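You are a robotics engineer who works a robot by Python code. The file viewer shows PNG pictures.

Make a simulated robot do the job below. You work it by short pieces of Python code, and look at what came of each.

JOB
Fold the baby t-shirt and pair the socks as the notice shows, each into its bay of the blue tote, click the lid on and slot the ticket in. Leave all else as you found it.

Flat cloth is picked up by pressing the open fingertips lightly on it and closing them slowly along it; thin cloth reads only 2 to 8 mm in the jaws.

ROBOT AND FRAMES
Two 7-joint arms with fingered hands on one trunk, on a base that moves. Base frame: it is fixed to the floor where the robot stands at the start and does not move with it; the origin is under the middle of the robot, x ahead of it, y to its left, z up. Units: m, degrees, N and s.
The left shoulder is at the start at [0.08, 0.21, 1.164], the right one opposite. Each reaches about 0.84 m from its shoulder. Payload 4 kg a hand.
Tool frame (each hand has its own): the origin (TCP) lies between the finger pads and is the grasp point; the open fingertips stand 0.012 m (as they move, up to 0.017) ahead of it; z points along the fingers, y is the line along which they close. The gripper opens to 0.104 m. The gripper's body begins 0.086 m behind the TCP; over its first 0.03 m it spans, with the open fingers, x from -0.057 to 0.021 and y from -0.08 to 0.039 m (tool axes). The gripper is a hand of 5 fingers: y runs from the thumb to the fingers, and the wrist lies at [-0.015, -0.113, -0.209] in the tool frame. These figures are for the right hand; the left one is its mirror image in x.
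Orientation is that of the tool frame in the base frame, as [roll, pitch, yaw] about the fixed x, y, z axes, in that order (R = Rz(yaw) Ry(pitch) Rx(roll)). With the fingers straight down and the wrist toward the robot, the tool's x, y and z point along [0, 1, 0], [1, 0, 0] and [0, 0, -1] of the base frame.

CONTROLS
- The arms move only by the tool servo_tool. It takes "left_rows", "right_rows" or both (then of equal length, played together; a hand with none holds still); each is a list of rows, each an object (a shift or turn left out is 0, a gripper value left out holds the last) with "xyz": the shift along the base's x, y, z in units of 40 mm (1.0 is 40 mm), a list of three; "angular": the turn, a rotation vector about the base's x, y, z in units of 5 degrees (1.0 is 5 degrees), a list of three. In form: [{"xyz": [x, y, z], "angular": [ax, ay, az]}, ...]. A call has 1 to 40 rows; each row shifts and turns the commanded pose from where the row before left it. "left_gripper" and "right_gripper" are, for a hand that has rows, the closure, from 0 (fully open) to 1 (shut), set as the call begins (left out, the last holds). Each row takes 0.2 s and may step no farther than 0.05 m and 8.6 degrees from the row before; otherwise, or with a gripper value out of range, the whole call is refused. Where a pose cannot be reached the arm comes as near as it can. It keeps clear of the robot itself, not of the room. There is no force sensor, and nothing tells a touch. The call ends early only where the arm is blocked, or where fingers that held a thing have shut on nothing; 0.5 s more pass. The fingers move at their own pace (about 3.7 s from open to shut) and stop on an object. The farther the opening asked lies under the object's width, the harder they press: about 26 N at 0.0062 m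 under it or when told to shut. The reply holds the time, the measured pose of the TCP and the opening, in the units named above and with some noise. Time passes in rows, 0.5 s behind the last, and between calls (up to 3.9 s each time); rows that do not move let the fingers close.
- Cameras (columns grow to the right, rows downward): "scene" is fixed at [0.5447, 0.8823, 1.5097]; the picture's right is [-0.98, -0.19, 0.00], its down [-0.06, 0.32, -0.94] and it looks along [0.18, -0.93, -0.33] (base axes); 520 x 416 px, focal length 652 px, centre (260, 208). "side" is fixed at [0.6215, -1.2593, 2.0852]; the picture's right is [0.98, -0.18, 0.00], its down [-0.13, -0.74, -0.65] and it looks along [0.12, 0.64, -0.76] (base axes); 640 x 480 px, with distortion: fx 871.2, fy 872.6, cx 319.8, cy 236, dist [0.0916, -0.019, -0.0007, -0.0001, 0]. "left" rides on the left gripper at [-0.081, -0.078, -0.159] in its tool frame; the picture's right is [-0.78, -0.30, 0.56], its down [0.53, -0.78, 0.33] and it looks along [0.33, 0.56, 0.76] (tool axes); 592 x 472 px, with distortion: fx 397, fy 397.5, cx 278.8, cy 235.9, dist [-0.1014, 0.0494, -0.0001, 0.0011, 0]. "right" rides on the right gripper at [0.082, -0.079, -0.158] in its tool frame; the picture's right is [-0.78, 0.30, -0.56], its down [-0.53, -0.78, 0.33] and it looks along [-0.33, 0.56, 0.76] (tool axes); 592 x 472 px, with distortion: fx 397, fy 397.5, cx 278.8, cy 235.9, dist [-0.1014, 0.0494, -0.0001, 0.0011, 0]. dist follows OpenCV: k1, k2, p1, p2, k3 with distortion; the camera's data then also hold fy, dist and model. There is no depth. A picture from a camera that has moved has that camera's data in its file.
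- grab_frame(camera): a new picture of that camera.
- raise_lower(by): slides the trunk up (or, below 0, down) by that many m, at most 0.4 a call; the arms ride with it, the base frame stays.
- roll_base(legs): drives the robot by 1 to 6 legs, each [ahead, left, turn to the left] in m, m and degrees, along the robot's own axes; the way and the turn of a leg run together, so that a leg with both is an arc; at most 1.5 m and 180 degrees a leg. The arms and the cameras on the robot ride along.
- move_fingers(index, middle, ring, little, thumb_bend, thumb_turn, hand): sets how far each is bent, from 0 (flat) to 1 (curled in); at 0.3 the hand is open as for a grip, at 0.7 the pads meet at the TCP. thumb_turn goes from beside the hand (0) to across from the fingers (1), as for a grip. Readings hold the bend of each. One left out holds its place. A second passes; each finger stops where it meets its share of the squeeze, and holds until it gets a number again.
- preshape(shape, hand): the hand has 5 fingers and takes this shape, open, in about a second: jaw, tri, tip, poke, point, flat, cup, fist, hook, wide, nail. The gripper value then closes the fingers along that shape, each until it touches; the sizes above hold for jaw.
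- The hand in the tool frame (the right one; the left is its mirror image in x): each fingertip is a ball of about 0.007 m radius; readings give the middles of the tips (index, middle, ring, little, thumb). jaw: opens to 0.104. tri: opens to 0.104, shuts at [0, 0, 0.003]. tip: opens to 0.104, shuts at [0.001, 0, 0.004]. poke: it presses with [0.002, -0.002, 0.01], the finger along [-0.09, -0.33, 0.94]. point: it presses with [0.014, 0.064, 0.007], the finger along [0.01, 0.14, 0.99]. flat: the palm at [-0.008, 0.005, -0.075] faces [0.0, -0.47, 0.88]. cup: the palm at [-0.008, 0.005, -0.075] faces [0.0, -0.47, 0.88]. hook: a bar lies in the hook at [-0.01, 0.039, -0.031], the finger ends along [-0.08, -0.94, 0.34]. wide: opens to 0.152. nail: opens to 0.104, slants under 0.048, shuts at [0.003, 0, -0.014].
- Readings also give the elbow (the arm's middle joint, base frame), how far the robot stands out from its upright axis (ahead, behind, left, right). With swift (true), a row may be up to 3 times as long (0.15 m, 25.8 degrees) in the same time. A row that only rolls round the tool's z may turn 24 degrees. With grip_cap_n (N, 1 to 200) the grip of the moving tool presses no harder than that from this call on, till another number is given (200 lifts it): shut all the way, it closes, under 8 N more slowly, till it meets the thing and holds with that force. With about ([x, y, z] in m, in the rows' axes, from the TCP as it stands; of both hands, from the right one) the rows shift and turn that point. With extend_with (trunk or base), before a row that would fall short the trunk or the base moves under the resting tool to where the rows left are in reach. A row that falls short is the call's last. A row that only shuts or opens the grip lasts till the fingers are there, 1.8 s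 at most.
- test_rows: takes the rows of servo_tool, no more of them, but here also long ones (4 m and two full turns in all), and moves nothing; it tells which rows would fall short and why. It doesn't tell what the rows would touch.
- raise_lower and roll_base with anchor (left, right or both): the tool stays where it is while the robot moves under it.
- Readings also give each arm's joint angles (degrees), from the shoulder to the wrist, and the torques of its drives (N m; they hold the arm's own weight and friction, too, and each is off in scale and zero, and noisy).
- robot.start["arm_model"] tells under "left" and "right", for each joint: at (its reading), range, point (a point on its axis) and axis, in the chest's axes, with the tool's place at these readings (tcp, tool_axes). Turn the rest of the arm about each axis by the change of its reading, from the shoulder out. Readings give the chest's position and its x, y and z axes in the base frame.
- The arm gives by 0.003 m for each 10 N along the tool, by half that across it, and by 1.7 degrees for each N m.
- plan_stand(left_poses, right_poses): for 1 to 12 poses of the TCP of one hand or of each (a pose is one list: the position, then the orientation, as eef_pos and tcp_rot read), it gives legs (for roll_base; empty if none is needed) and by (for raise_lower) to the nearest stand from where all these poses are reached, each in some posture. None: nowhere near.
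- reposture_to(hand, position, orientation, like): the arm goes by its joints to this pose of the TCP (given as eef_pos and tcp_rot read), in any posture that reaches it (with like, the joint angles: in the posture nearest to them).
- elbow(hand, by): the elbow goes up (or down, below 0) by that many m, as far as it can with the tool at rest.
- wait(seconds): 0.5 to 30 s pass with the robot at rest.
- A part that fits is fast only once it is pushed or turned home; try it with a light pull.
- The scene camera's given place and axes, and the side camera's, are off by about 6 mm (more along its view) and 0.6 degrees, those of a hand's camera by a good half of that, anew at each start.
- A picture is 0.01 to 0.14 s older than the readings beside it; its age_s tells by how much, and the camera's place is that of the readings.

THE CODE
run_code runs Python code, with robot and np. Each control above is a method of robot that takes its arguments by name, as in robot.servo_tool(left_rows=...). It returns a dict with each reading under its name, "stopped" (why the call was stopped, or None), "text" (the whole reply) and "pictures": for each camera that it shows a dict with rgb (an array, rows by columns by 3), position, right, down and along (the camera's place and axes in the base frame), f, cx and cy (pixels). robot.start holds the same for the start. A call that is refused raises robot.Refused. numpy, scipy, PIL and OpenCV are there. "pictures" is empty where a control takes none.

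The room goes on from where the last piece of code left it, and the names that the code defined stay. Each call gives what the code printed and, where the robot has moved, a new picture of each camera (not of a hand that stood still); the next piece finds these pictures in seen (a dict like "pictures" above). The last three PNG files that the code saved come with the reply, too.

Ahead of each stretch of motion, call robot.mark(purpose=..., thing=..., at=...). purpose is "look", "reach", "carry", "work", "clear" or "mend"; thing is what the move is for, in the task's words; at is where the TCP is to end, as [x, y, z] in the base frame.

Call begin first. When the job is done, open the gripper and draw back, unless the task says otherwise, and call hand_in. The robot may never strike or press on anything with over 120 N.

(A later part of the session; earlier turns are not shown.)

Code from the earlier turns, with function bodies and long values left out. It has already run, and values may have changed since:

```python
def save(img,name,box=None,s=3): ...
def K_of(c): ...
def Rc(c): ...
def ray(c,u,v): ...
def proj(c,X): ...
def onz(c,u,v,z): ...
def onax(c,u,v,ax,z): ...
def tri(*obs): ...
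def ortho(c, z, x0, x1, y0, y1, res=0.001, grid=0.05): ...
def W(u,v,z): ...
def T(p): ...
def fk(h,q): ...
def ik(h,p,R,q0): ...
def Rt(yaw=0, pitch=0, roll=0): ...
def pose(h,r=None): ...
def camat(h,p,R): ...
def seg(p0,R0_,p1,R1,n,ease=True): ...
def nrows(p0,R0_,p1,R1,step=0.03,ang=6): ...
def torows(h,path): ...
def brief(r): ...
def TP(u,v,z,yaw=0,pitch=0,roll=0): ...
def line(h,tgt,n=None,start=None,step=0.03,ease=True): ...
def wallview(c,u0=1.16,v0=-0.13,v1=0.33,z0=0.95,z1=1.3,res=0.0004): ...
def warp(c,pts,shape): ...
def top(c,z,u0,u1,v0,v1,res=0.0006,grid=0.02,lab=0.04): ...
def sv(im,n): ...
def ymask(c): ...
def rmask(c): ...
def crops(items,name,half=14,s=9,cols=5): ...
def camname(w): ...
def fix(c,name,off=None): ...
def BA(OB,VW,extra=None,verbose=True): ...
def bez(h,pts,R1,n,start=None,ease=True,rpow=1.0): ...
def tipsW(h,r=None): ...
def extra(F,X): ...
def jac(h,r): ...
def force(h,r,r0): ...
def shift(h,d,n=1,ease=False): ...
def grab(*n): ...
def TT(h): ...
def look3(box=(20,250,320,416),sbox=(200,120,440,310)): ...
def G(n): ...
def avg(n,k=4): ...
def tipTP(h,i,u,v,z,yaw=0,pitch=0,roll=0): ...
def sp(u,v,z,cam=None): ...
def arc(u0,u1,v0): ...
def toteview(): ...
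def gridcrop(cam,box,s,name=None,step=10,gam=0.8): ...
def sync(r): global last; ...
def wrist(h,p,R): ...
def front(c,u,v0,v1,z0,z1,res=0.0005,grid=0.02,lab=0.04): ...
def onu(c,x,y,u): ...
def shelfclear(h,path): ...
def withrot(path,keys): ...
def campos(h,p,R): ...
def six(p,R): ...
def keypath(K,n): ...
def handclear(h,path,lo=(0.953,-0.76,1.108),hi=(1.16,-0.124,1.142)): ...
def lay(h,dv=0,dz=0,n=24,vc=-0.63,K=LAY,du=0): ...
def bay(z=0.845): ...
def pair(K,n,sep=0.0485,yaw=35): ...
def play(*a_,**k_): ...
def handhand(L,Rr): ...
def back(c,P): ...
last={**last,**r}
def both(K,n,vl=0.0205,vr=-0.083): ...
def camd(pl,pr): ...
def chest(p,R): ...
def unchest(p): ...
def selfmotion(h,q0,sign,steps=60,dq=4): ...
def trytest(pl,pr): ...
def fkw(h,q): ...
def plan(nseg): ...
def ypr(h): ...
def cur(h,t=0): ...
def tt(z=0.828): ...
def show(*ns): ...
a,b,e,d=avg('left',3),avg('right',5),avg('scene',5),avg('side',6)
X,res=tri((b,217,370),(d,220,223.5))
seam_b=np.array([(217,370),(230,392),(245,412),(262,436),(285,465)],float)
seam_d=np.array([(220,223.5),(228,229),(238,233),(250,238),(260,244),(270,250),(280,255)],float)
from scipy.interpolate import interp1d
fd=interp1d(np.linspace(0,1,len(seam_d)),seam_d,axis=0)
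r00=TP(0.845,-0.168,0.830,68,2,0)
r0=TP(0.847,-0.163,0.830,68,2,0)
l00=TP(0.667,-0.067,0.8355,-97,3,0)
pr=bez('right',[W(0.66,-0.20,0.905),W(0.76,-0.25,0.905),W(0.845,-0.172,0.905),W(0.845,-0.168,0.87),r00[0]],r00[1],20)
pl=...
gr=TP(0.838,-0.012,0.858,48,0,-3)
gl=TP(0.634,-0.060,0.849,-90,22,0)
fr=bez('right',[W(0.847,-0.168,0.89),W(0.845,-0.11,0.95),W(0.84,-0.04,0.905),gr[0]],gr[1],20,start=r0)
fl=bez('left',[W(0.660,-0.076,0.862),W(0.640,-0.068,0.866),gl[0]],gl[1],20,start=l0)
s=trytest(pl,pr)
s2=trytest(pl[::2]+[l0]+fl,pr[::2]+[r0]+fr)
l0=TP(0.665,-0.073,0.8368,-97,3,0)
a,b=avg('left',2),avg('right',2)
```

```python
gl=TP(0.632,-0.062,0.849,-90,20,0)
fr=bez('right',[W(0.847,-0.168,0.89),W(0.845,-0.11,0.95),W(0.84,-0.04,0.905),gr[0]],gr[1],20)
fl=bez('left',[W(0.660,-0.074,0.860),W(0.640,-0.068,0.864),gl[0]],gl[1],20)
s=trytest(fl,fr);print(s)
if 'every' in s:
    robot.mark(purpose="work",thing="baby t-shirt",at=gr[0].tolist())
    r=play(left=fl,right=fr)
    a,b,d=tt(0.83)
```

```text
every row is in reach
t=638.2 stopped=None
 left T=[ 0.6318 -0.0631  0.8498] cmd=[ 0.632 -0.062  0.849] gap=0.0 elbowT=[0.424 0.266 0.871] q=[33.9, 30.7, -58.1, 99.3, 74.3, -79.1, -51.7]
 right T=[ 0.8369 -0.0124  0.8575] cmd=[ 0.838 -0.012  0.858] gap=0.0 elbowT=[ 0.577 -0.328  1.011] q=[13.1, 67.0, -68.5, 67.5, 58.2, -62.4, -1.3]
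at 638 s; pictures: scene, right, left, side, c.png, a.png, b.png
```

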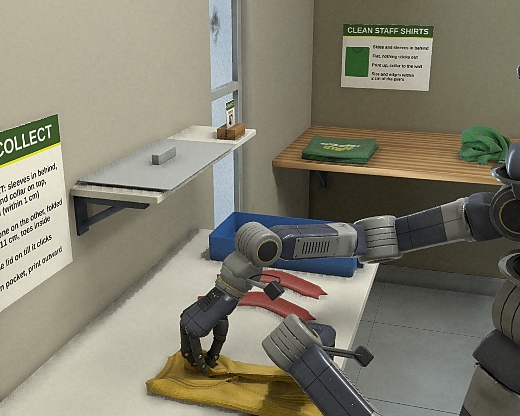

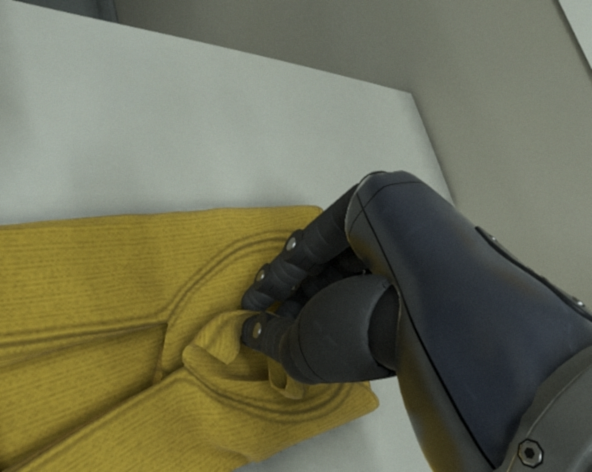

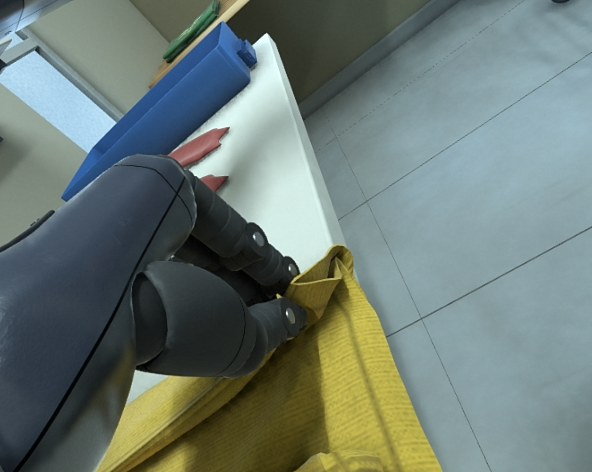

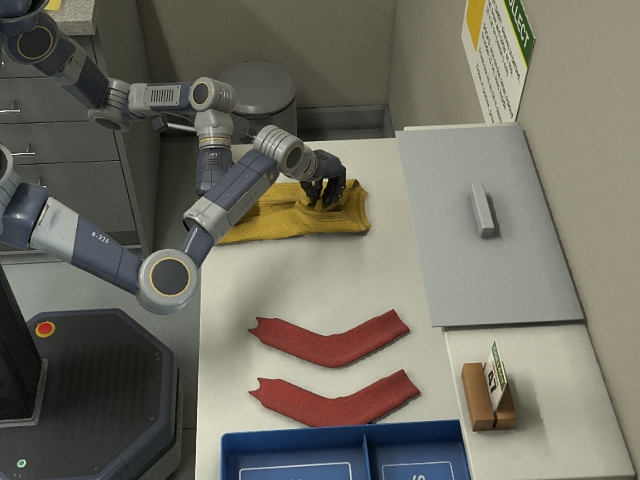

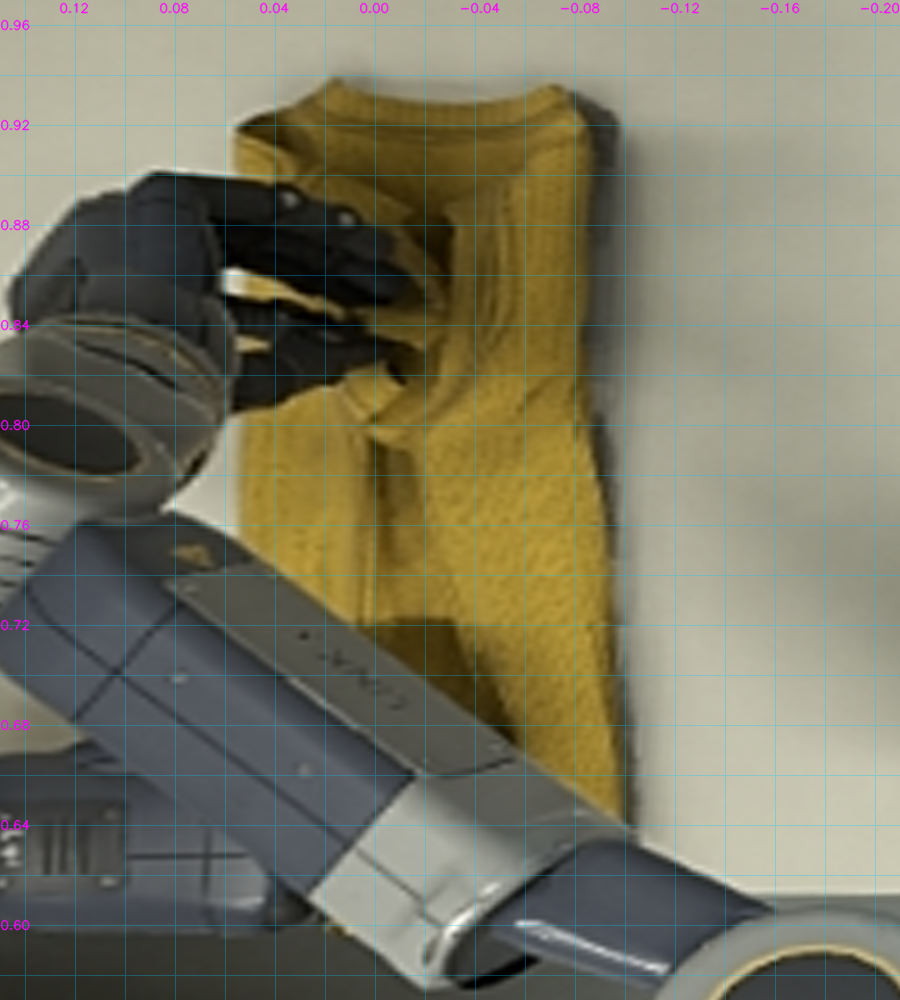

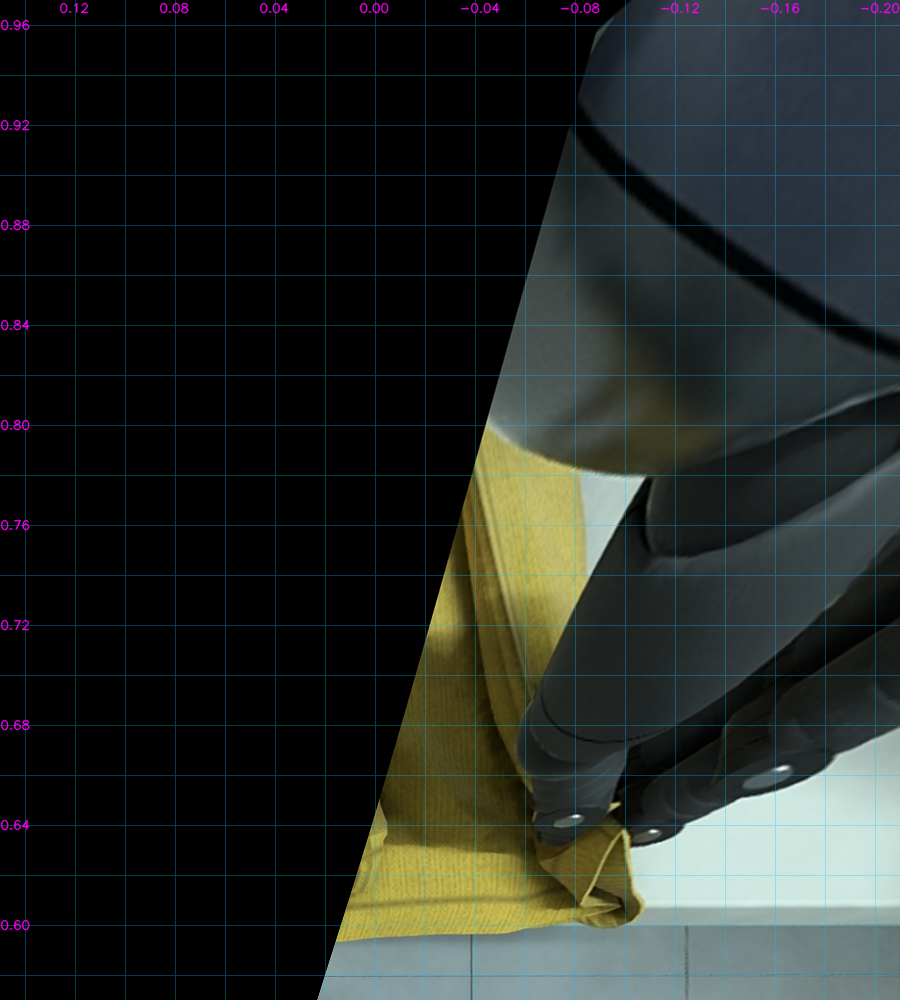

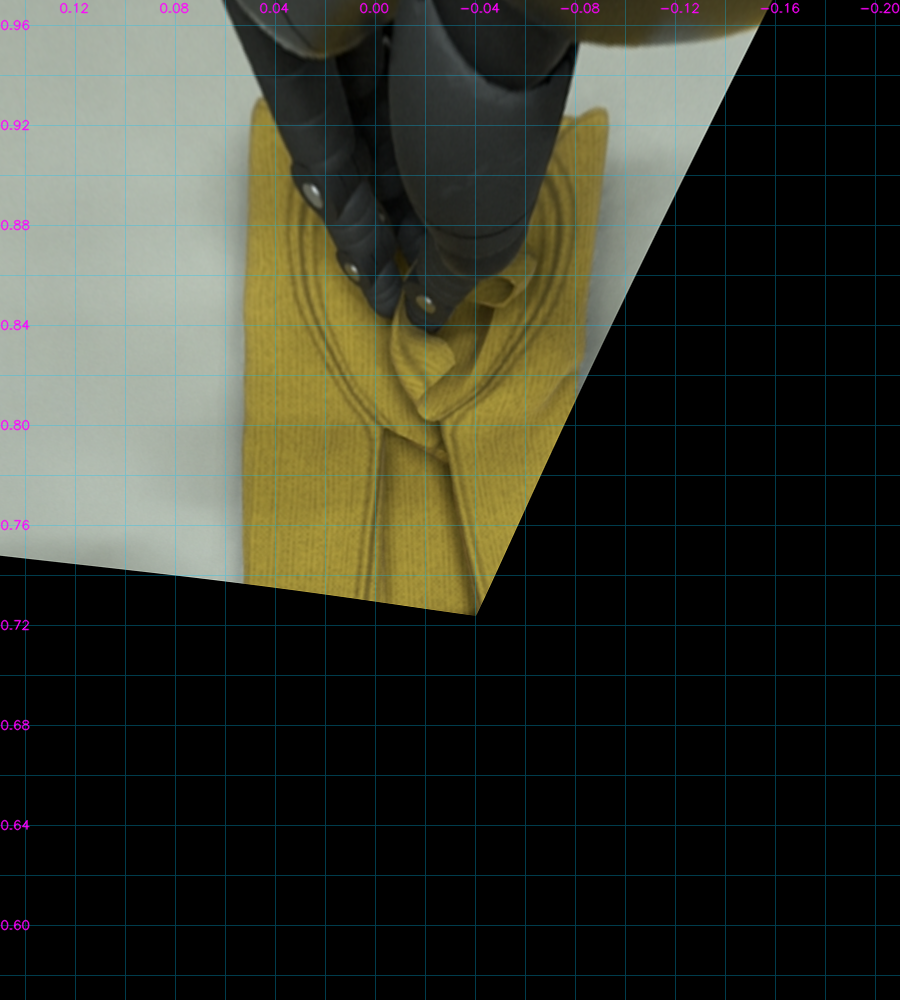

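```python
l1=TP(0.631,-0.054,0.848,-90,24,0);l2=TP(0.631,-0.051,0.851,-90,26,0);l3=TP(0.640,0.0,0.886,-84,18,0)
r1=TP(0.838,-0.013,0.857,48,0,-3);r2=TP(0.838,-0.012,0.857,48,0,-3);r3=TP(0.860,0.030,0.859,46,2,-3)
pl=line('left',l1,n=3);pr=line('right',r1,n=3)
pl2=line('left',l2,n=4,start=l1,ease=False)+bez('left',[W(0.632,-0.030,0.858),l3[0]],l3[1],8,start=l2)
pr2=line('right',r2,n=4,start=r1,ease=False)+line('right',r3,n=8,start=r2)
s=trytest(pl+pl2,pr+pr2);print(s,handhand(pl+pl2,pr+pr2),camd(pl+pl2,pr+pr2),handclear('right',pr2))
if 'every' in s and handhand(pl+pl2,pr+pr2)>-0.005:
    robot.mark(purpose="work",thing="baby t-shirt",at=r3[0].tolist())
    r=play(left=pl,right=pr,quiet=True)
    r=play(left=pl2,right=pr2,lg=0.74,rg=0.76)
    a,b,d=tt(0.83)
```

```text
every row is in reach 0.014 0.191 0.128
t=642.8 stopped=None
 left T=[ 0.6395 -0.0016  0.8856] cmd=[0.64  0.    0.886] gap=0.0275 elbowT=[0.419 0.289 0.878] q=[42.2, 33.4, -54.9, 105.6, 76.3, -86.4, -46.2]
 right T=[0.8599 0.0291 0.8599] cmd=[0.86  0.03  0.859] gap=0.0267 elbowT=[ 0.589 -0.291  1.019] q=[4.9, 69.0, -66.6, 58.4, 56.5, -58.5, 0.6]
at 643 s; pictures: scene, right, left, side, c.png, a.png, b.png
```

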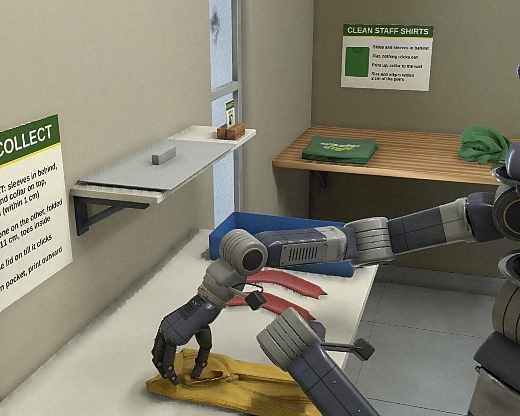

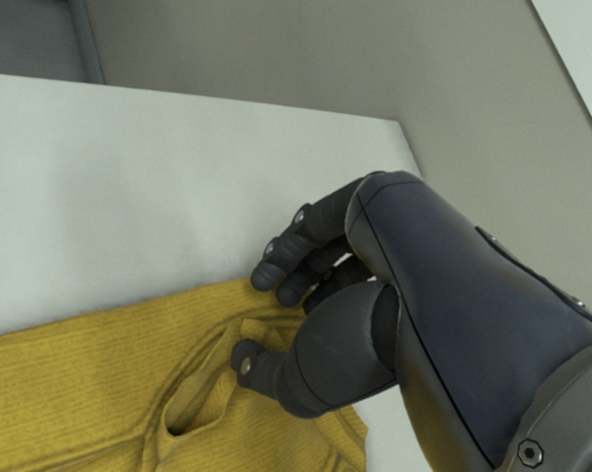

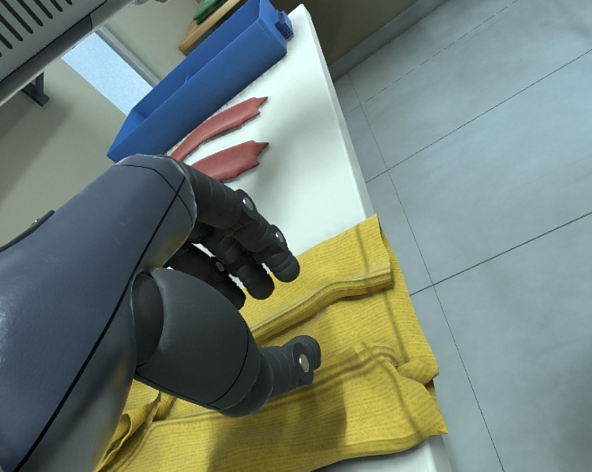

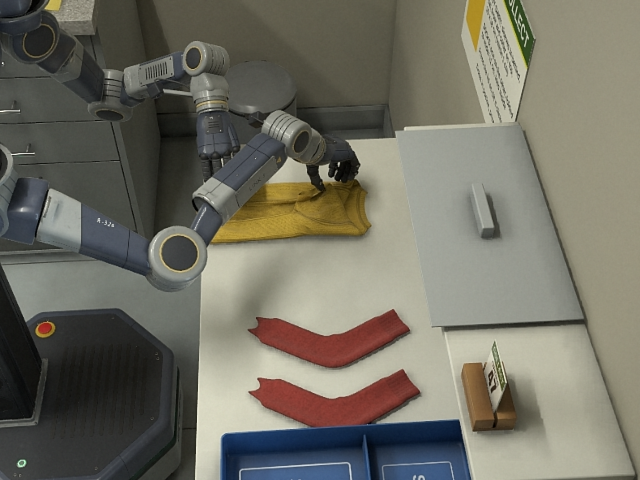

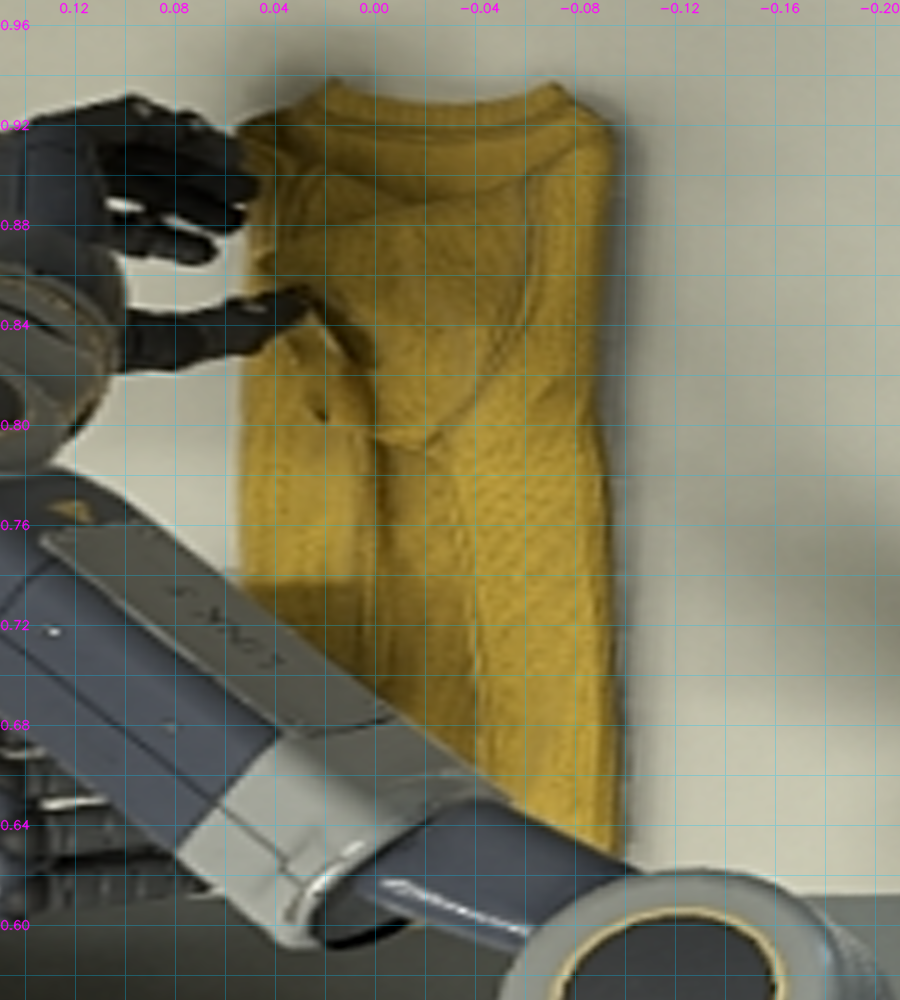

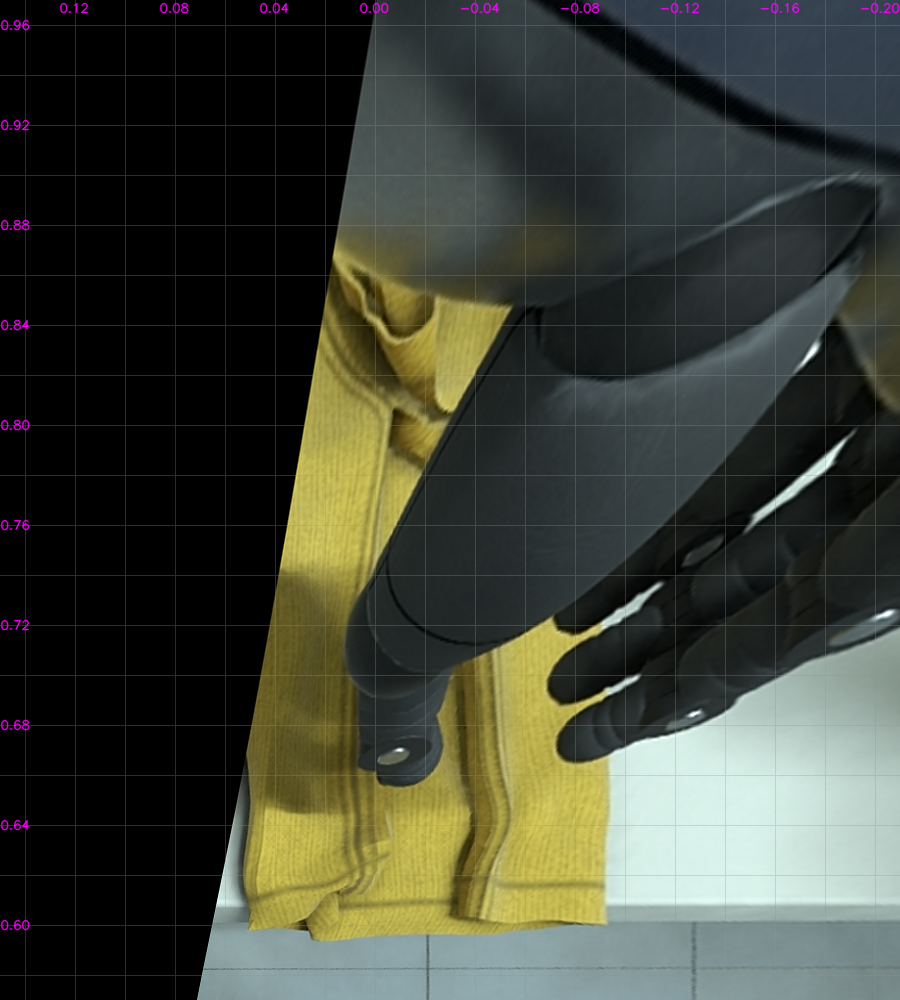

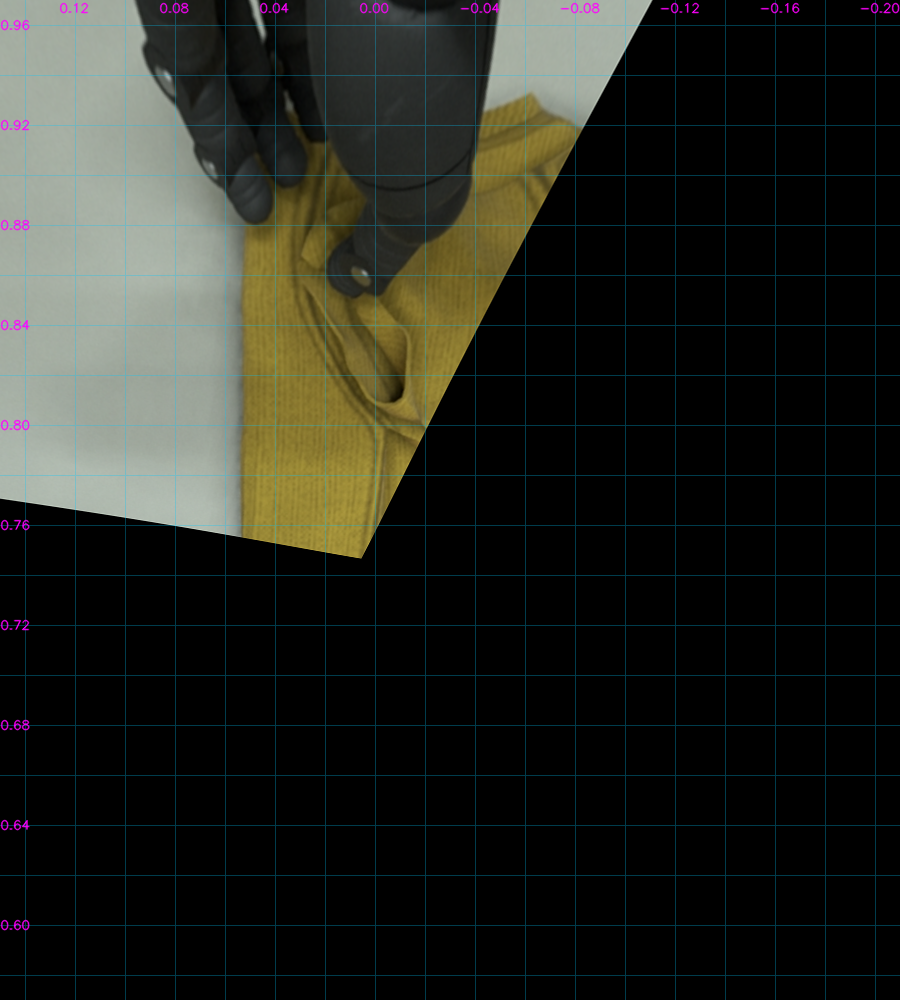

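```python
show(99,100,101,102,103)
d=avg('side',8);e=avg('scene',8)
gridcrop(d,(290,165,385,250),11,'a.png',step=5);gridcrop(e,(135,330,300,416),7,'b.png',step=10)
```

```text
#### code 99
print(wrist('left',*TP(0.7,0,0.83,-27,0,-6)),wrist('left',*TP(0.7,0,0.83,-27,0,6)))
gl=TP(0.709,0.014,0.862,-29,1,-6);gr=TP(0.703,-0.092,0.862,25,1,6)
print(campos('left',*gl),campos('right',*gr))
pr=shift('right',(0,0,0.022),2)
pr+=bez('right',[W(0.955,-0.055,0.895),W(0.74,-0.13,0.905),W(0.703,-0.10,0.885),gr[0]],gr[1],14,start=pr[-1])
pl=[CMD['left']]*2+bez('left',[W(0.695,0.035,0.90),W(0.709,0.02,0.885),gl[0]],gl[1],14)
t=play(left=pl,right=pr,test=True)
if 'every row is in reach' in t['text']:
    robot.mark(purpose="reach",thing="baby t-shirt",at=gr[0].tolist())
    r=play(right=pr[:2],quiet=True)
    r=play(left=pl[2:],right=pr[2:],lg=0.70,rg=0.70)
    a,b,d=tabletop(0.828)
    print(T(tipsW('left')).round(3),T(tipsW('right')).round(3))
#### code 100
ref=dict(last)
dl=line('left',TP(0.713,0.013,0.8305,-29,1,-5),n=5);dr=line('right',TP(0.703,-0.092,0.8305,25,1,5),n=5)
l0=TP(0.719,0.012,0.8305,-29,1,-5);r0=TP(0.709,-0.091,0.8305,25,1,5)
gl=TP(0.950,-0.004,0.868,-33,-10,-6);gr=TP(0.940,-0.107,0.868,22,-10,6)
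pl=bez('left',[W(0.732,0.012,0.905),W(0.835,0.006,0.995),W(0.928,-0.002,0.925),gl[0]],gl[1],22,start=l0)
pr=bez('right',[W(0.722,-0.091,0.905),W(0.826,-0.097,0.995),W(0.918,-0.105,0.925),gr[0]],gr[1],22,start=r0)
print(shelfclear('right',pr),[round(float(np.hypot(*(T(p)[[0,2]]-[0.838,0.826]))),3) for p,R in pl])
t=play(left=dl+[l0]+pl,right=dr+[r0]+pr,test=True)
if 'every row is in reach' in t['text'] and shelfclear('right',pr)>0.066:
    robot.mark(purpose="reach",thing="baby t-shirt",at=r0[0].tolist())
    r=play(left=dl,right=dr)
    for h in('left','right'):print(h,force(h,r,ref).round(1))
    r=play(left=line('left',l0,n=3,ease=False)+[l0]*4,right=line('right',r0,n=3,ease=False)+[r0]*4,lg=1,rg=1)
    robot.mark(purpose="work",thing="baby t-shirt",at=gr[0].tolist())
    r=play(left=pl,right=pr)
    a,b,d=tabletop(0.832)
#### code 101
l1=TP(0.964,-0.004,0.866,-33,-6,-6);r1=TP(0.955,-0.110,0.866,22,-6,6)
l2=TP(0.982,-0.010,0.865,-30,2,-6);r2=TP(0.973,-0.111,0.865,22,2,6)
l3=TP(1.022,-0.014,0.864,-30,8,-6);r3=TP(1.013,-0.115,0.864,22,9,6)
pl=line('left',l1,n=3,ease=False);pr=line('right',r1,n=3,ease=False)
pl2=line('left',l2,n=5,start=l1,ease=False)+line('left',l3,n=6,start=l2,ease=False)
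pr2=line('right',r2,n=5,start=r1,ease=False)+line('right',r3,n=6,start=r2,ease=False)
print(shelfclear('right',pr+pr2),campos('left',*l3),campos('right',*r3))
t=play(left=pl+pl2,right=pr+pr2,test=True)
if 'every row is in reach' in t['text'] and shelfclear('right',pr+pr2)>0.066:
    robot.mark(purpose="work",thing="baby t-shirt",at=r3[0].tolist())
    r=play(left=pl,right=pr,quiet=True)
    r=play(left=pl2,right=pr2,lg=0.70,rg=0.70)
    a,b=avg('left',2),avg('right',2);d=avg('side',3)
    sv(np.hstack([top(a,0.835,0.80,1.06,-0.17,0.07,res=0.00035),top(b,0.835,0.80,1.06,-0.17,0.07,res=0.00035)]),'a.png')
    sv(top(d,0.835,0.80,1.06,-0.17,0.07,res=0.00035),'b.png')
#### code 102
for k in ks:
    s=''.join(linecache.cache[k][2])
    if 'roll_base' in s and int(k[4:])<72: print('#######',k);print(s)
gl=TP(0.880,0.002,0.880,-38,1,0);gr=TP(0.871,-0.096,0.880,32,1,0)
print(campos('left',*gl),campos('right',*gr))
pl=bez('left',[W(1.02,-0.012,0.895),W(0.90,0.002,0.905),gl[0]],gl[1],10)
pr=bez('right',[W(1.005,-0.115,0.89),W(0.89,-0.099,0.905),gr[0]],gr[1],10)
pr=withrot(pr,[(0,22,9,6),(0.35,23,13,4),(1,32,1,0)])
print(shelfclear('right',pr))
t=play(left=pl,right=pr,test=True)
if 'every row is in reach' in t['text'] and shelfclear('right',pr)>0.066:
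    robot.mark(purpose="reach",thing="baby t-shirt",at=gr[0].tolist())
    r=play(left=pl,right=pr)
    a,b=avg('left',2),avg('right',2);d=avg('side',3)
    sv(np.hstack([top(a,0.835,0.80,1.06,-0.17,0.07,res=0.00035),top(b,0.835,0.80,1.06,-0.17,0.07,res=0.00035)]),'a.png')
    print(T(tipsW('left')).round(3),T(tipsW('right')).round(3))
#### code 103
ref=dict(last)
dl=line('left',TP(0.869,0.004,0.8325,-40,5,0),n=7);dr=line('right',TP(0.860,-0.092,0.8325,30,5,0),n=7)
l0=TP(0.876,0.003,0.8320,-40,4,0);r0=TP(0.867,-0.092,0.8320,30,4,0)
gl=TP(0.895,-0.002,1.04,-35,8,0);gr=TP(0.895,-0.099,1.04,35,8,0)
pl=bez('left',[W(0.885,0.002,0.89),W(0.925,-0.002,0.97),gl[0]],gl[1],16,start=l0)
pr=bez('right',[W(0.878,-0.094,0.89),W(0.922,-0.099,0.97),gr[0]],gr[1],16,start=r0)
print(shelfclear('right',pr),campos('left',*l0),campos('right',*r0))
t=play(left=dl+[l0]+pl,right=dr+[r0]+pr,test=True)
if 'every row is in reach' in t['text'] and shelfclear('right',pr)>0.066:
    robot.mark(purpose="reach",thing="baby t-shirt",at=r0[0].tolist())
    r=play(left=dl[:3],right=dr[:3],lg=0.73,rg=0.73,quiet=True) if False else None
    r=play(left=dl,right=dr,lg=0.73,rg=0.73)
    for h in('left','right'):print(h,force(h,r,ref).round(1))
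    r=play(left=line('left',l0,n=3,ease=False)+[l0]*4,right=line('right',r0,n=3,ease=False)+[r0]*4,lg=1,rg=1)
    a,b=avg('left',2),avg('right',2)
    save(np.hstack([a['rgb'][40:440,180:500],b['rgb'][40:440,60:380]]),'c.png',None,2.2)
at 643 s; pictures: a.png, b.png
```

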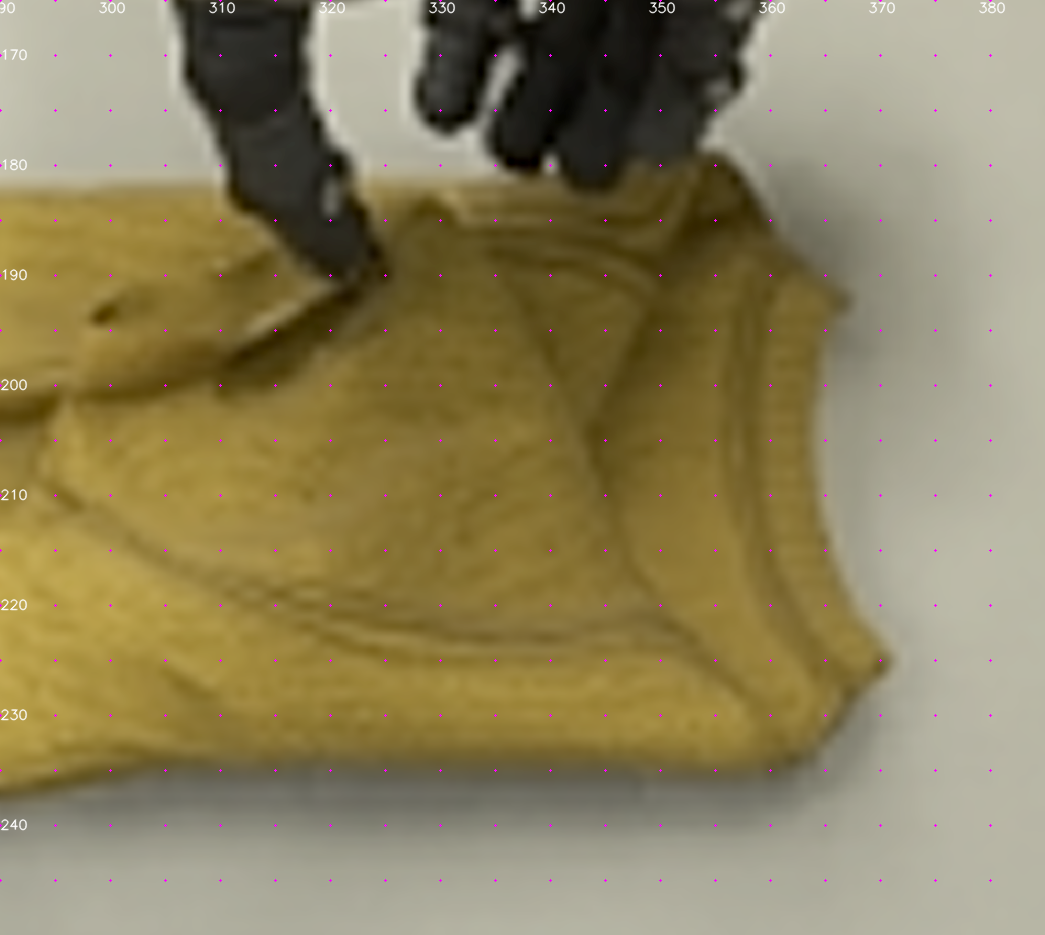

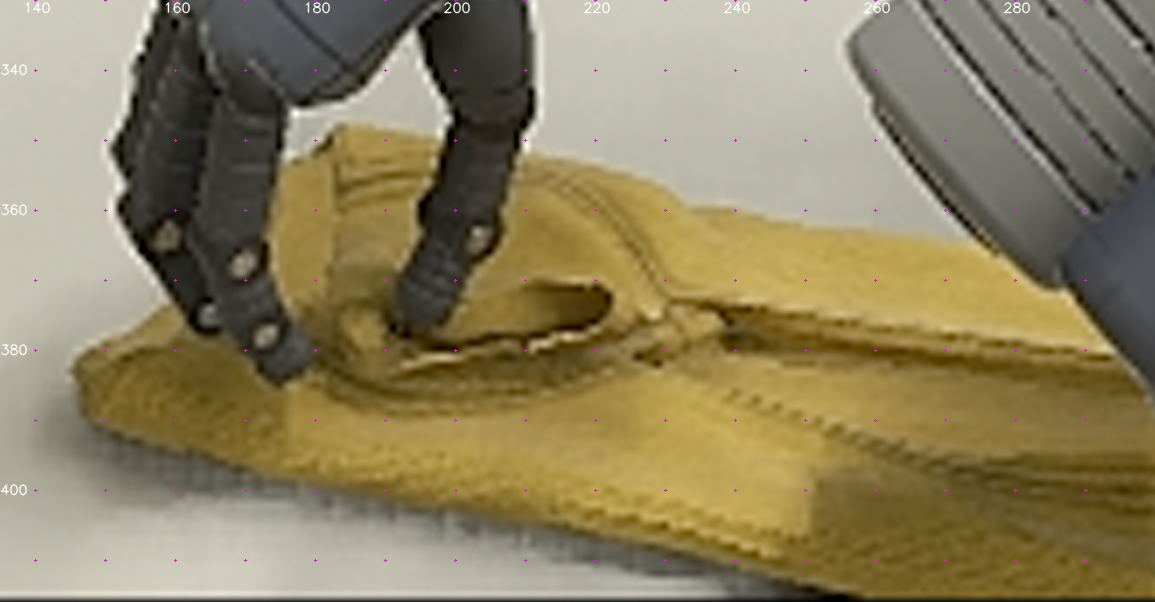

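```python
ql=TP(0.908,0.0305,0.868,-27,-2,-6);qr=TP(0.908,-0.0675,0.868,27,-2,6)
pr=bez('right',[W(0.862,0.042,0.895),W(0.88,-0.05,0.905),W(0.905,-0.075,0.89),qr[0]],qr[1],13)+[qr]*3
pl=bez('left',[W(0.66,0.08,0.905),W(0.80,0.13,0.91),W(0.90,0.06,0.895),ql[0]],ql[1],16)
s=trytest(pl,pr);print(s,handhand(pl,pr),camd(pl,pr),handclear('right',pr),handclear('left',pl))
print([round(float(np.linalg.norm(campos('left',*x)-campos('right',*y))),3) for x,y in zip(pl,pr)])
if 'every' in s and handhand(pl,pr)>-0.008 and camd(pl,pr)>0.05:
    robot.mark(purpose="reach",thing="baby t-shirt",at=qr[0].tolist())
    r=play(left=pl,right=pr,lg=0.73,rg=0.73)
    a,b,d=tt(0.828)
    print(T(tipsW('left')).round(3),T(tipsW('right')).round(3))
```

```text
every row is in reach -0.007 0.049 0.06 0.176
[0.21, 0.212, 0.214, 0.216, 0.217, 0.215, 0.21, 0.199, 0.183, 0.161, 0.137, 0.112, 0.09, 0.072, 0.059, 0.049]
at 643 s; pictures: scene, side
```

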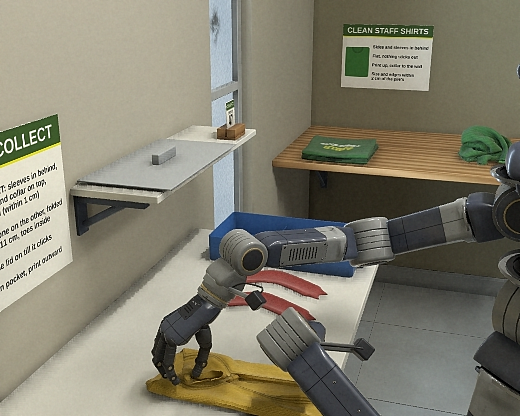

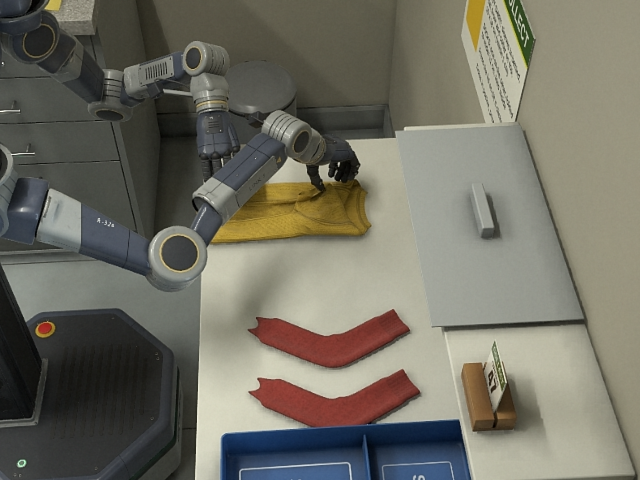

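```python
ql=TP(0.908,0.0305,0.868,-28,-2,-7);qr=TP(0.908,-0.0675,0.868,28,-2,7)
pr=bez('right',[W(0.862,0.042,0.895),W(0.88,-0.05,0.905),W(0.905,-0.075,0.89),qr[0]],qr[1],13)+[qr]*3
pl=bez('left',[W(0.66,0.08,0.905),W(0.80,0.13,0.91),W(0.90,0.06,0.895),ql[0]],ql[1],16)
s=trytest(pl,pr);print(s,handhand(pl,pr),camd(pl,pr),handclear('right',pr),handclear('left',pl))
if 'every' in s and handhand(pl,pr)>-0.008 and camd(pl,pr)>0.05:
    robot.mark(purpose="reach",thing="baby t-shirt",at=qr[0].tolist())
    r=play(left=pl,right=pr,lg=0.73,rg=0.73)
    a,b,d=tt(0.828)
    print(T(tipsW('left')).round(3),T(tipsW('right')).round(3))
```

```text
every row is in reach 0.002 0.058 0.059 0.178
t=646.5 stopped=None
 left T=[0.9083 0.0292 0.8676] cmd=[0.908  0.0305 0.868 ] gap=0.0286 elbowT=[0.572 0.25  1.001] q=[13.5, 66.1, -50.0, 52.4, 53.7, -67.6, -1.5]
 right T=[ 0.9079 -0.0689  0.8684] cmd=[ 0.908  -0.0675  0.868 ] gap=0.0289 elbowT=[ 0.585 -0.321  1.026] q=[11.5, 70.9, -60.6, 49.9, 61.2, -62.9, 4.0]
[[0.924 0.014 0.863]
 [0.932 0.029 0.862]
 [0.94  0.044 0.862]
 [0.95  0.056 0.874]
 [0.889 0.039 0.865]] [[ 0.923 -0.054  0.865]
 [ 0.931 -0.068  0.862]
 [ 0.941 -0.082  0.865]
 [ 0.95  -0.096  0.875]
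 [ 0.89  -0.078  0.866]]
at 647 s; pictures: scene, right, left, side, c.png, a.png, b.png
```

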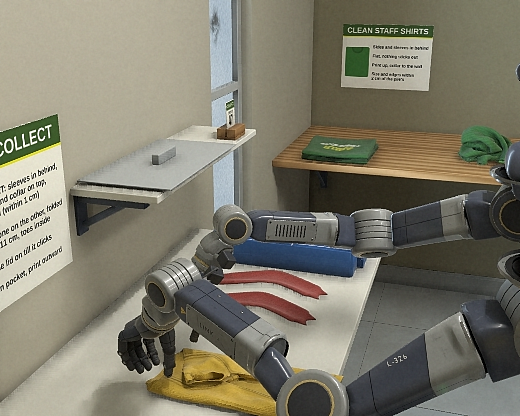

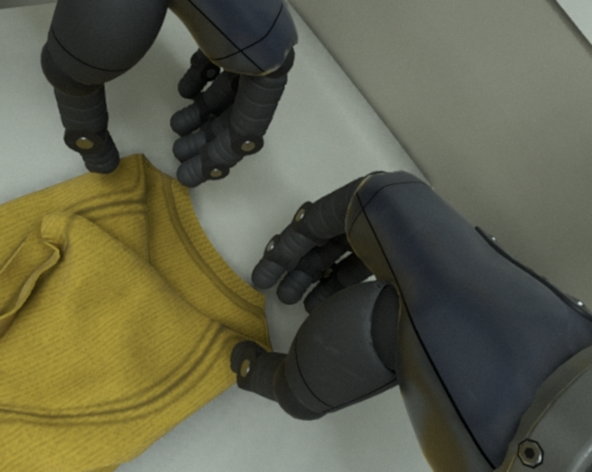

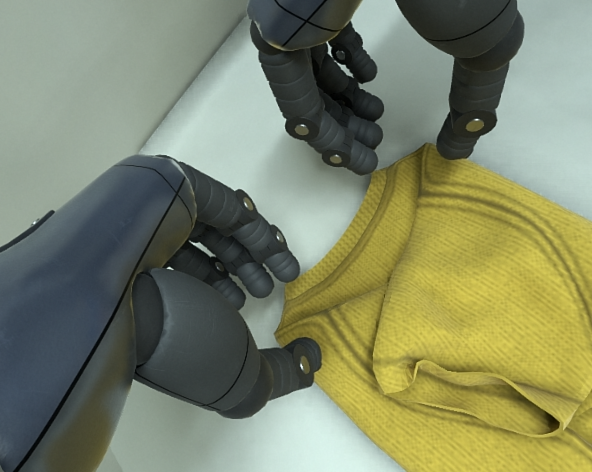

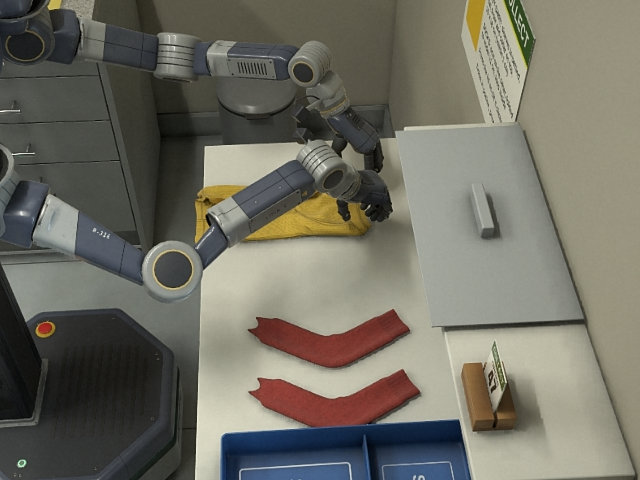

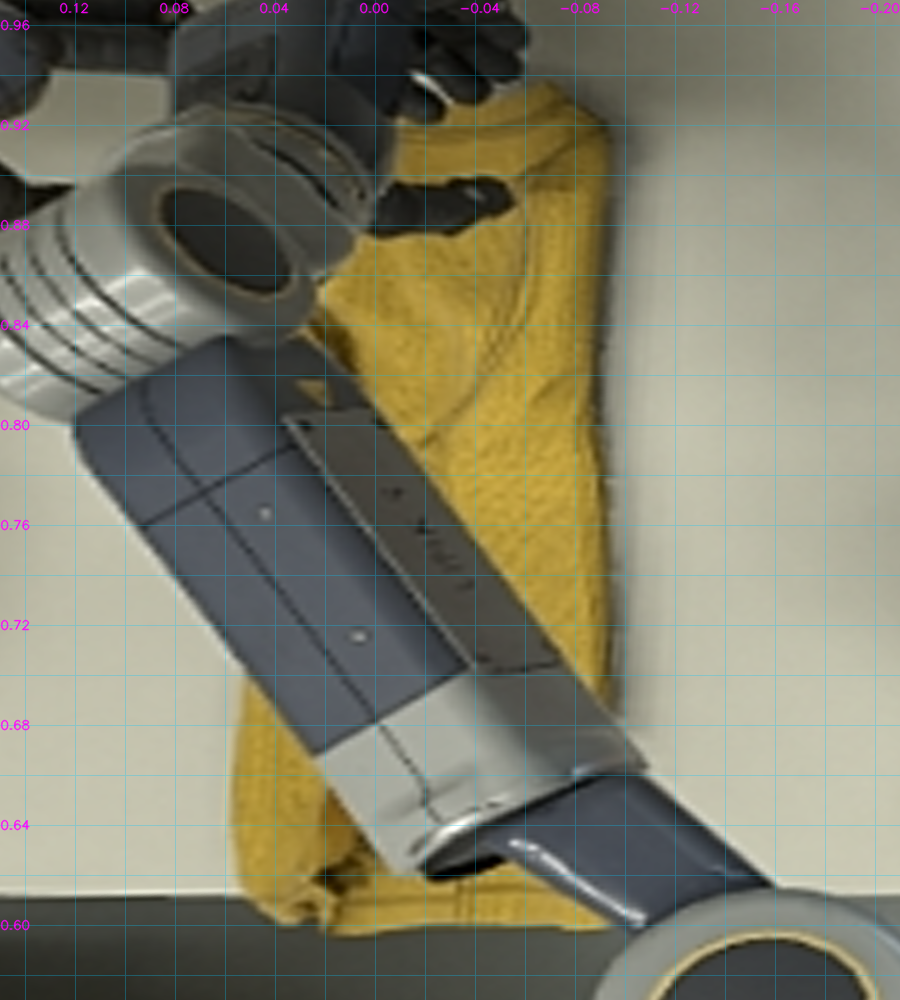

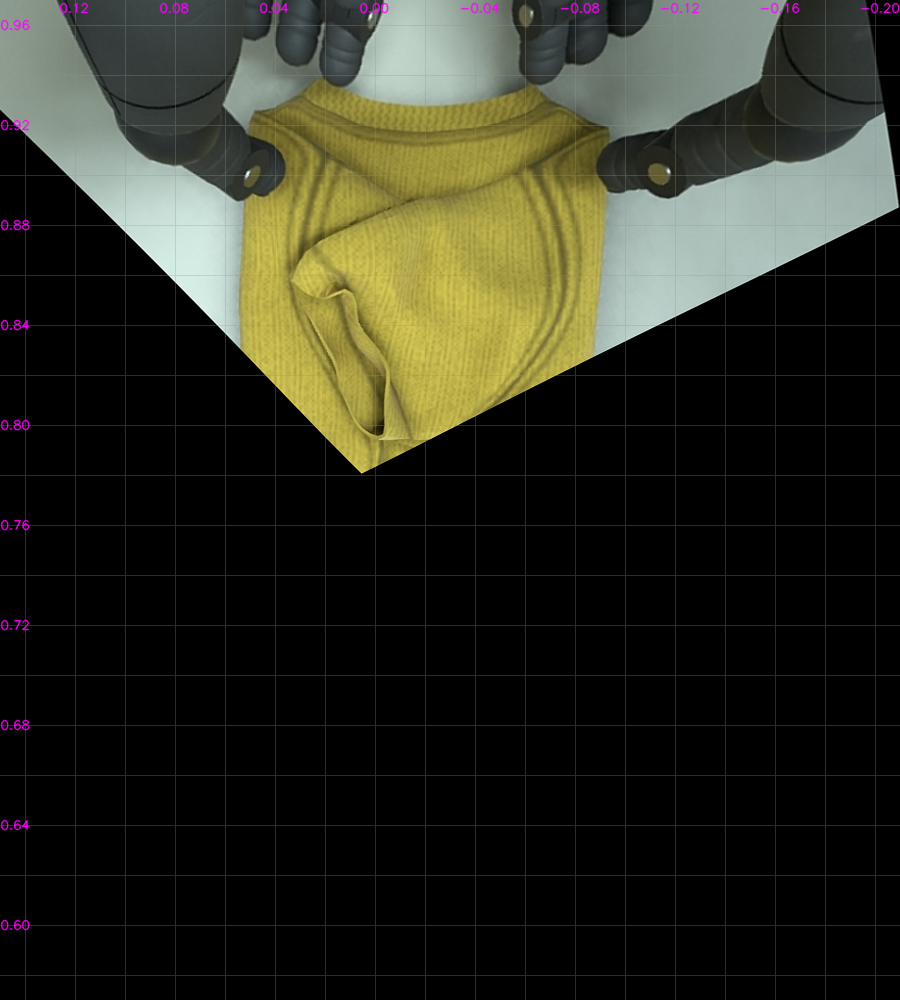

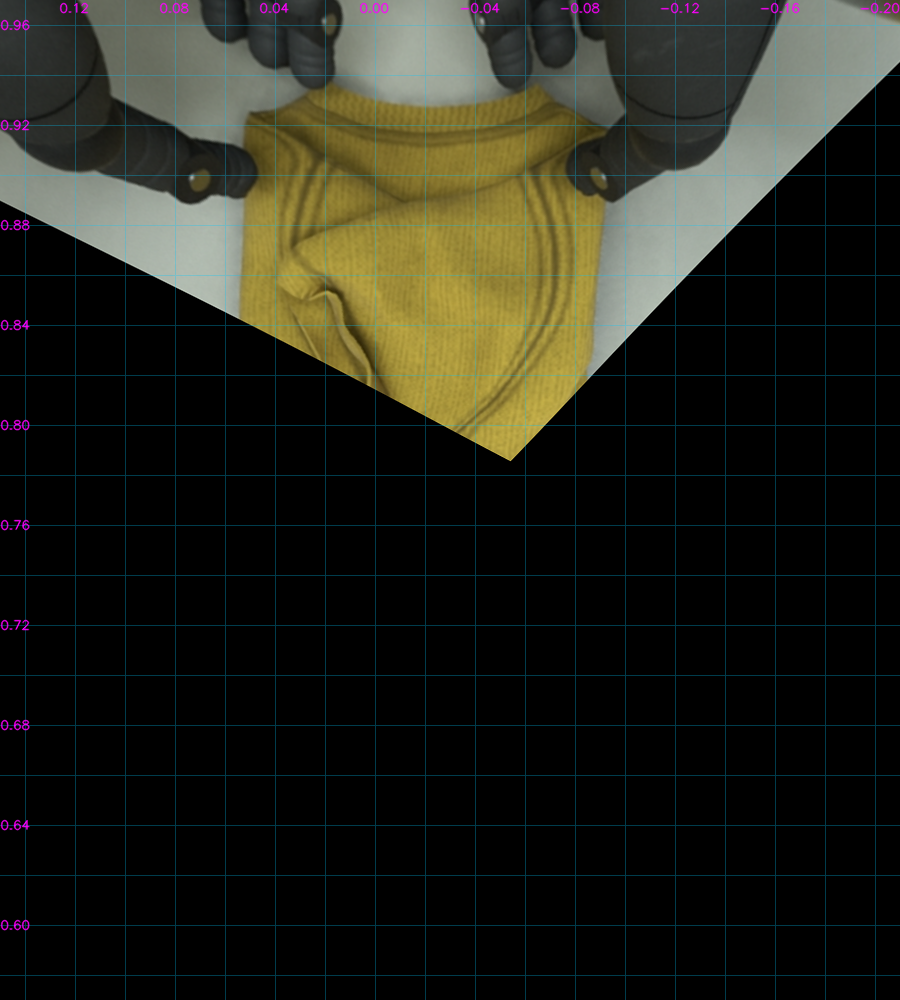

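```python
ref=dict(last)
dl0=TP(0.9055,0.0300,0.8305,-28,-2,-7);dr0=TP(0.9055,-0.0675,0.8305,28,-2,7)
l0=TP(0.897,0.0285,0.8302,-28,-2,-7);r0=TP(0.897,-0.0660,0.8302,28,-2,7)
dl=line('left',dl0,n=6);dr=line('right',dr0,n=6)
cl=line('left',l0,n=4,start=dl0,ease=False)+[l0]*3;cr=line('right',r0,n=4,start=dr0,ease=False)+[r0]*3
s=trytest(dl+cl,dr+cr);print(s,handhand(dl+cl,dr+cr),camd(dl+cl,dr+cr))
if 'every' in s:
    robot.mark(purpose="reach",thing="baby t-shirt",at=r0[0].tolist())
    r=play(left=dl,right=dr)
    for h in('left','right'):print(h,force(h,r,ref).round(1),T(tipsW(h)).round(3))
    a0,b0=avg('left',2),avg('right',2)
    r=play(left=cl,right=cr,lg=1,rg=1)
    a,b=avg('left',2),avg('right',2)
    save(np.hstack([a0['rgb'][100:420,200:520],b0['rgb'][100:420,40:360]]),'b.png',None,2.2)
    save(np.hstack([a['rgb'][100:420,200:520],b['rgb'][100:420,40:360]]),'c.png',None,2.2)
```

```text
every row is in reach -0.002 0.054
t=648.2 stopped=None
 left T=[0.9062 0.0289 0.8342] cmd=[0.9055 0.03   0.8305] gap=0.0292 elbowT=[0.564 0.247 0.985] q=[13.3, 62.5, -50.3, 51.1, 52.4, -63.5, -3.3]
 right T=[ 0.9057 -0.0685  0.8337] cmd=[ 0.9055 -0.0675  0.8305] gap=0.03 elbowT=[ 0.579 -0.32   1.012] q=[11.4, 67.6, -62.3, 48.5, 60.7, -58.4, 2.9]
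left [ 1.9 -1.3  4.5] [[0.922 0.013 0.83 ]
 [0.93  0.029 0.829]
 [0.938 0.044 0.829]
 [0.948 0.056 0.841]
 [0.887 0.039 0.831]]
right [-0.1 -0.4  5.5] [[ 0.921 -0.053  0.83 ]
 [ 0.929 -0.068  0.829]
 [ 0.938 -0.082  0.83 ]
 [ 0.948 -0.096  0.841]
 [ 0.886 -0.079  0.831]]
t=650.1 stopped=None
 left T=[0.8979 0.0264 0.8348] cmd=[0.897  0.0285 0.8302] gap=0.0 elbowT=[0.56 0.25 0.98] q=[14.2, 61.4, -50.7, 54.0, 51.5, -64.4, -1.8]
 right T=[ 0.8968 -0.0667  0.8342] cmd=[ 0.897  -0.066   0.8302] gap=0.0 elbowT=[ 0.576 -0.324  1.008] q=[12.5, 66.8, -62.8, 51.5, 59.5, -59.2, 4.7]
at 651 s; pictures: scene, right, left, side, b.png, c.png
```

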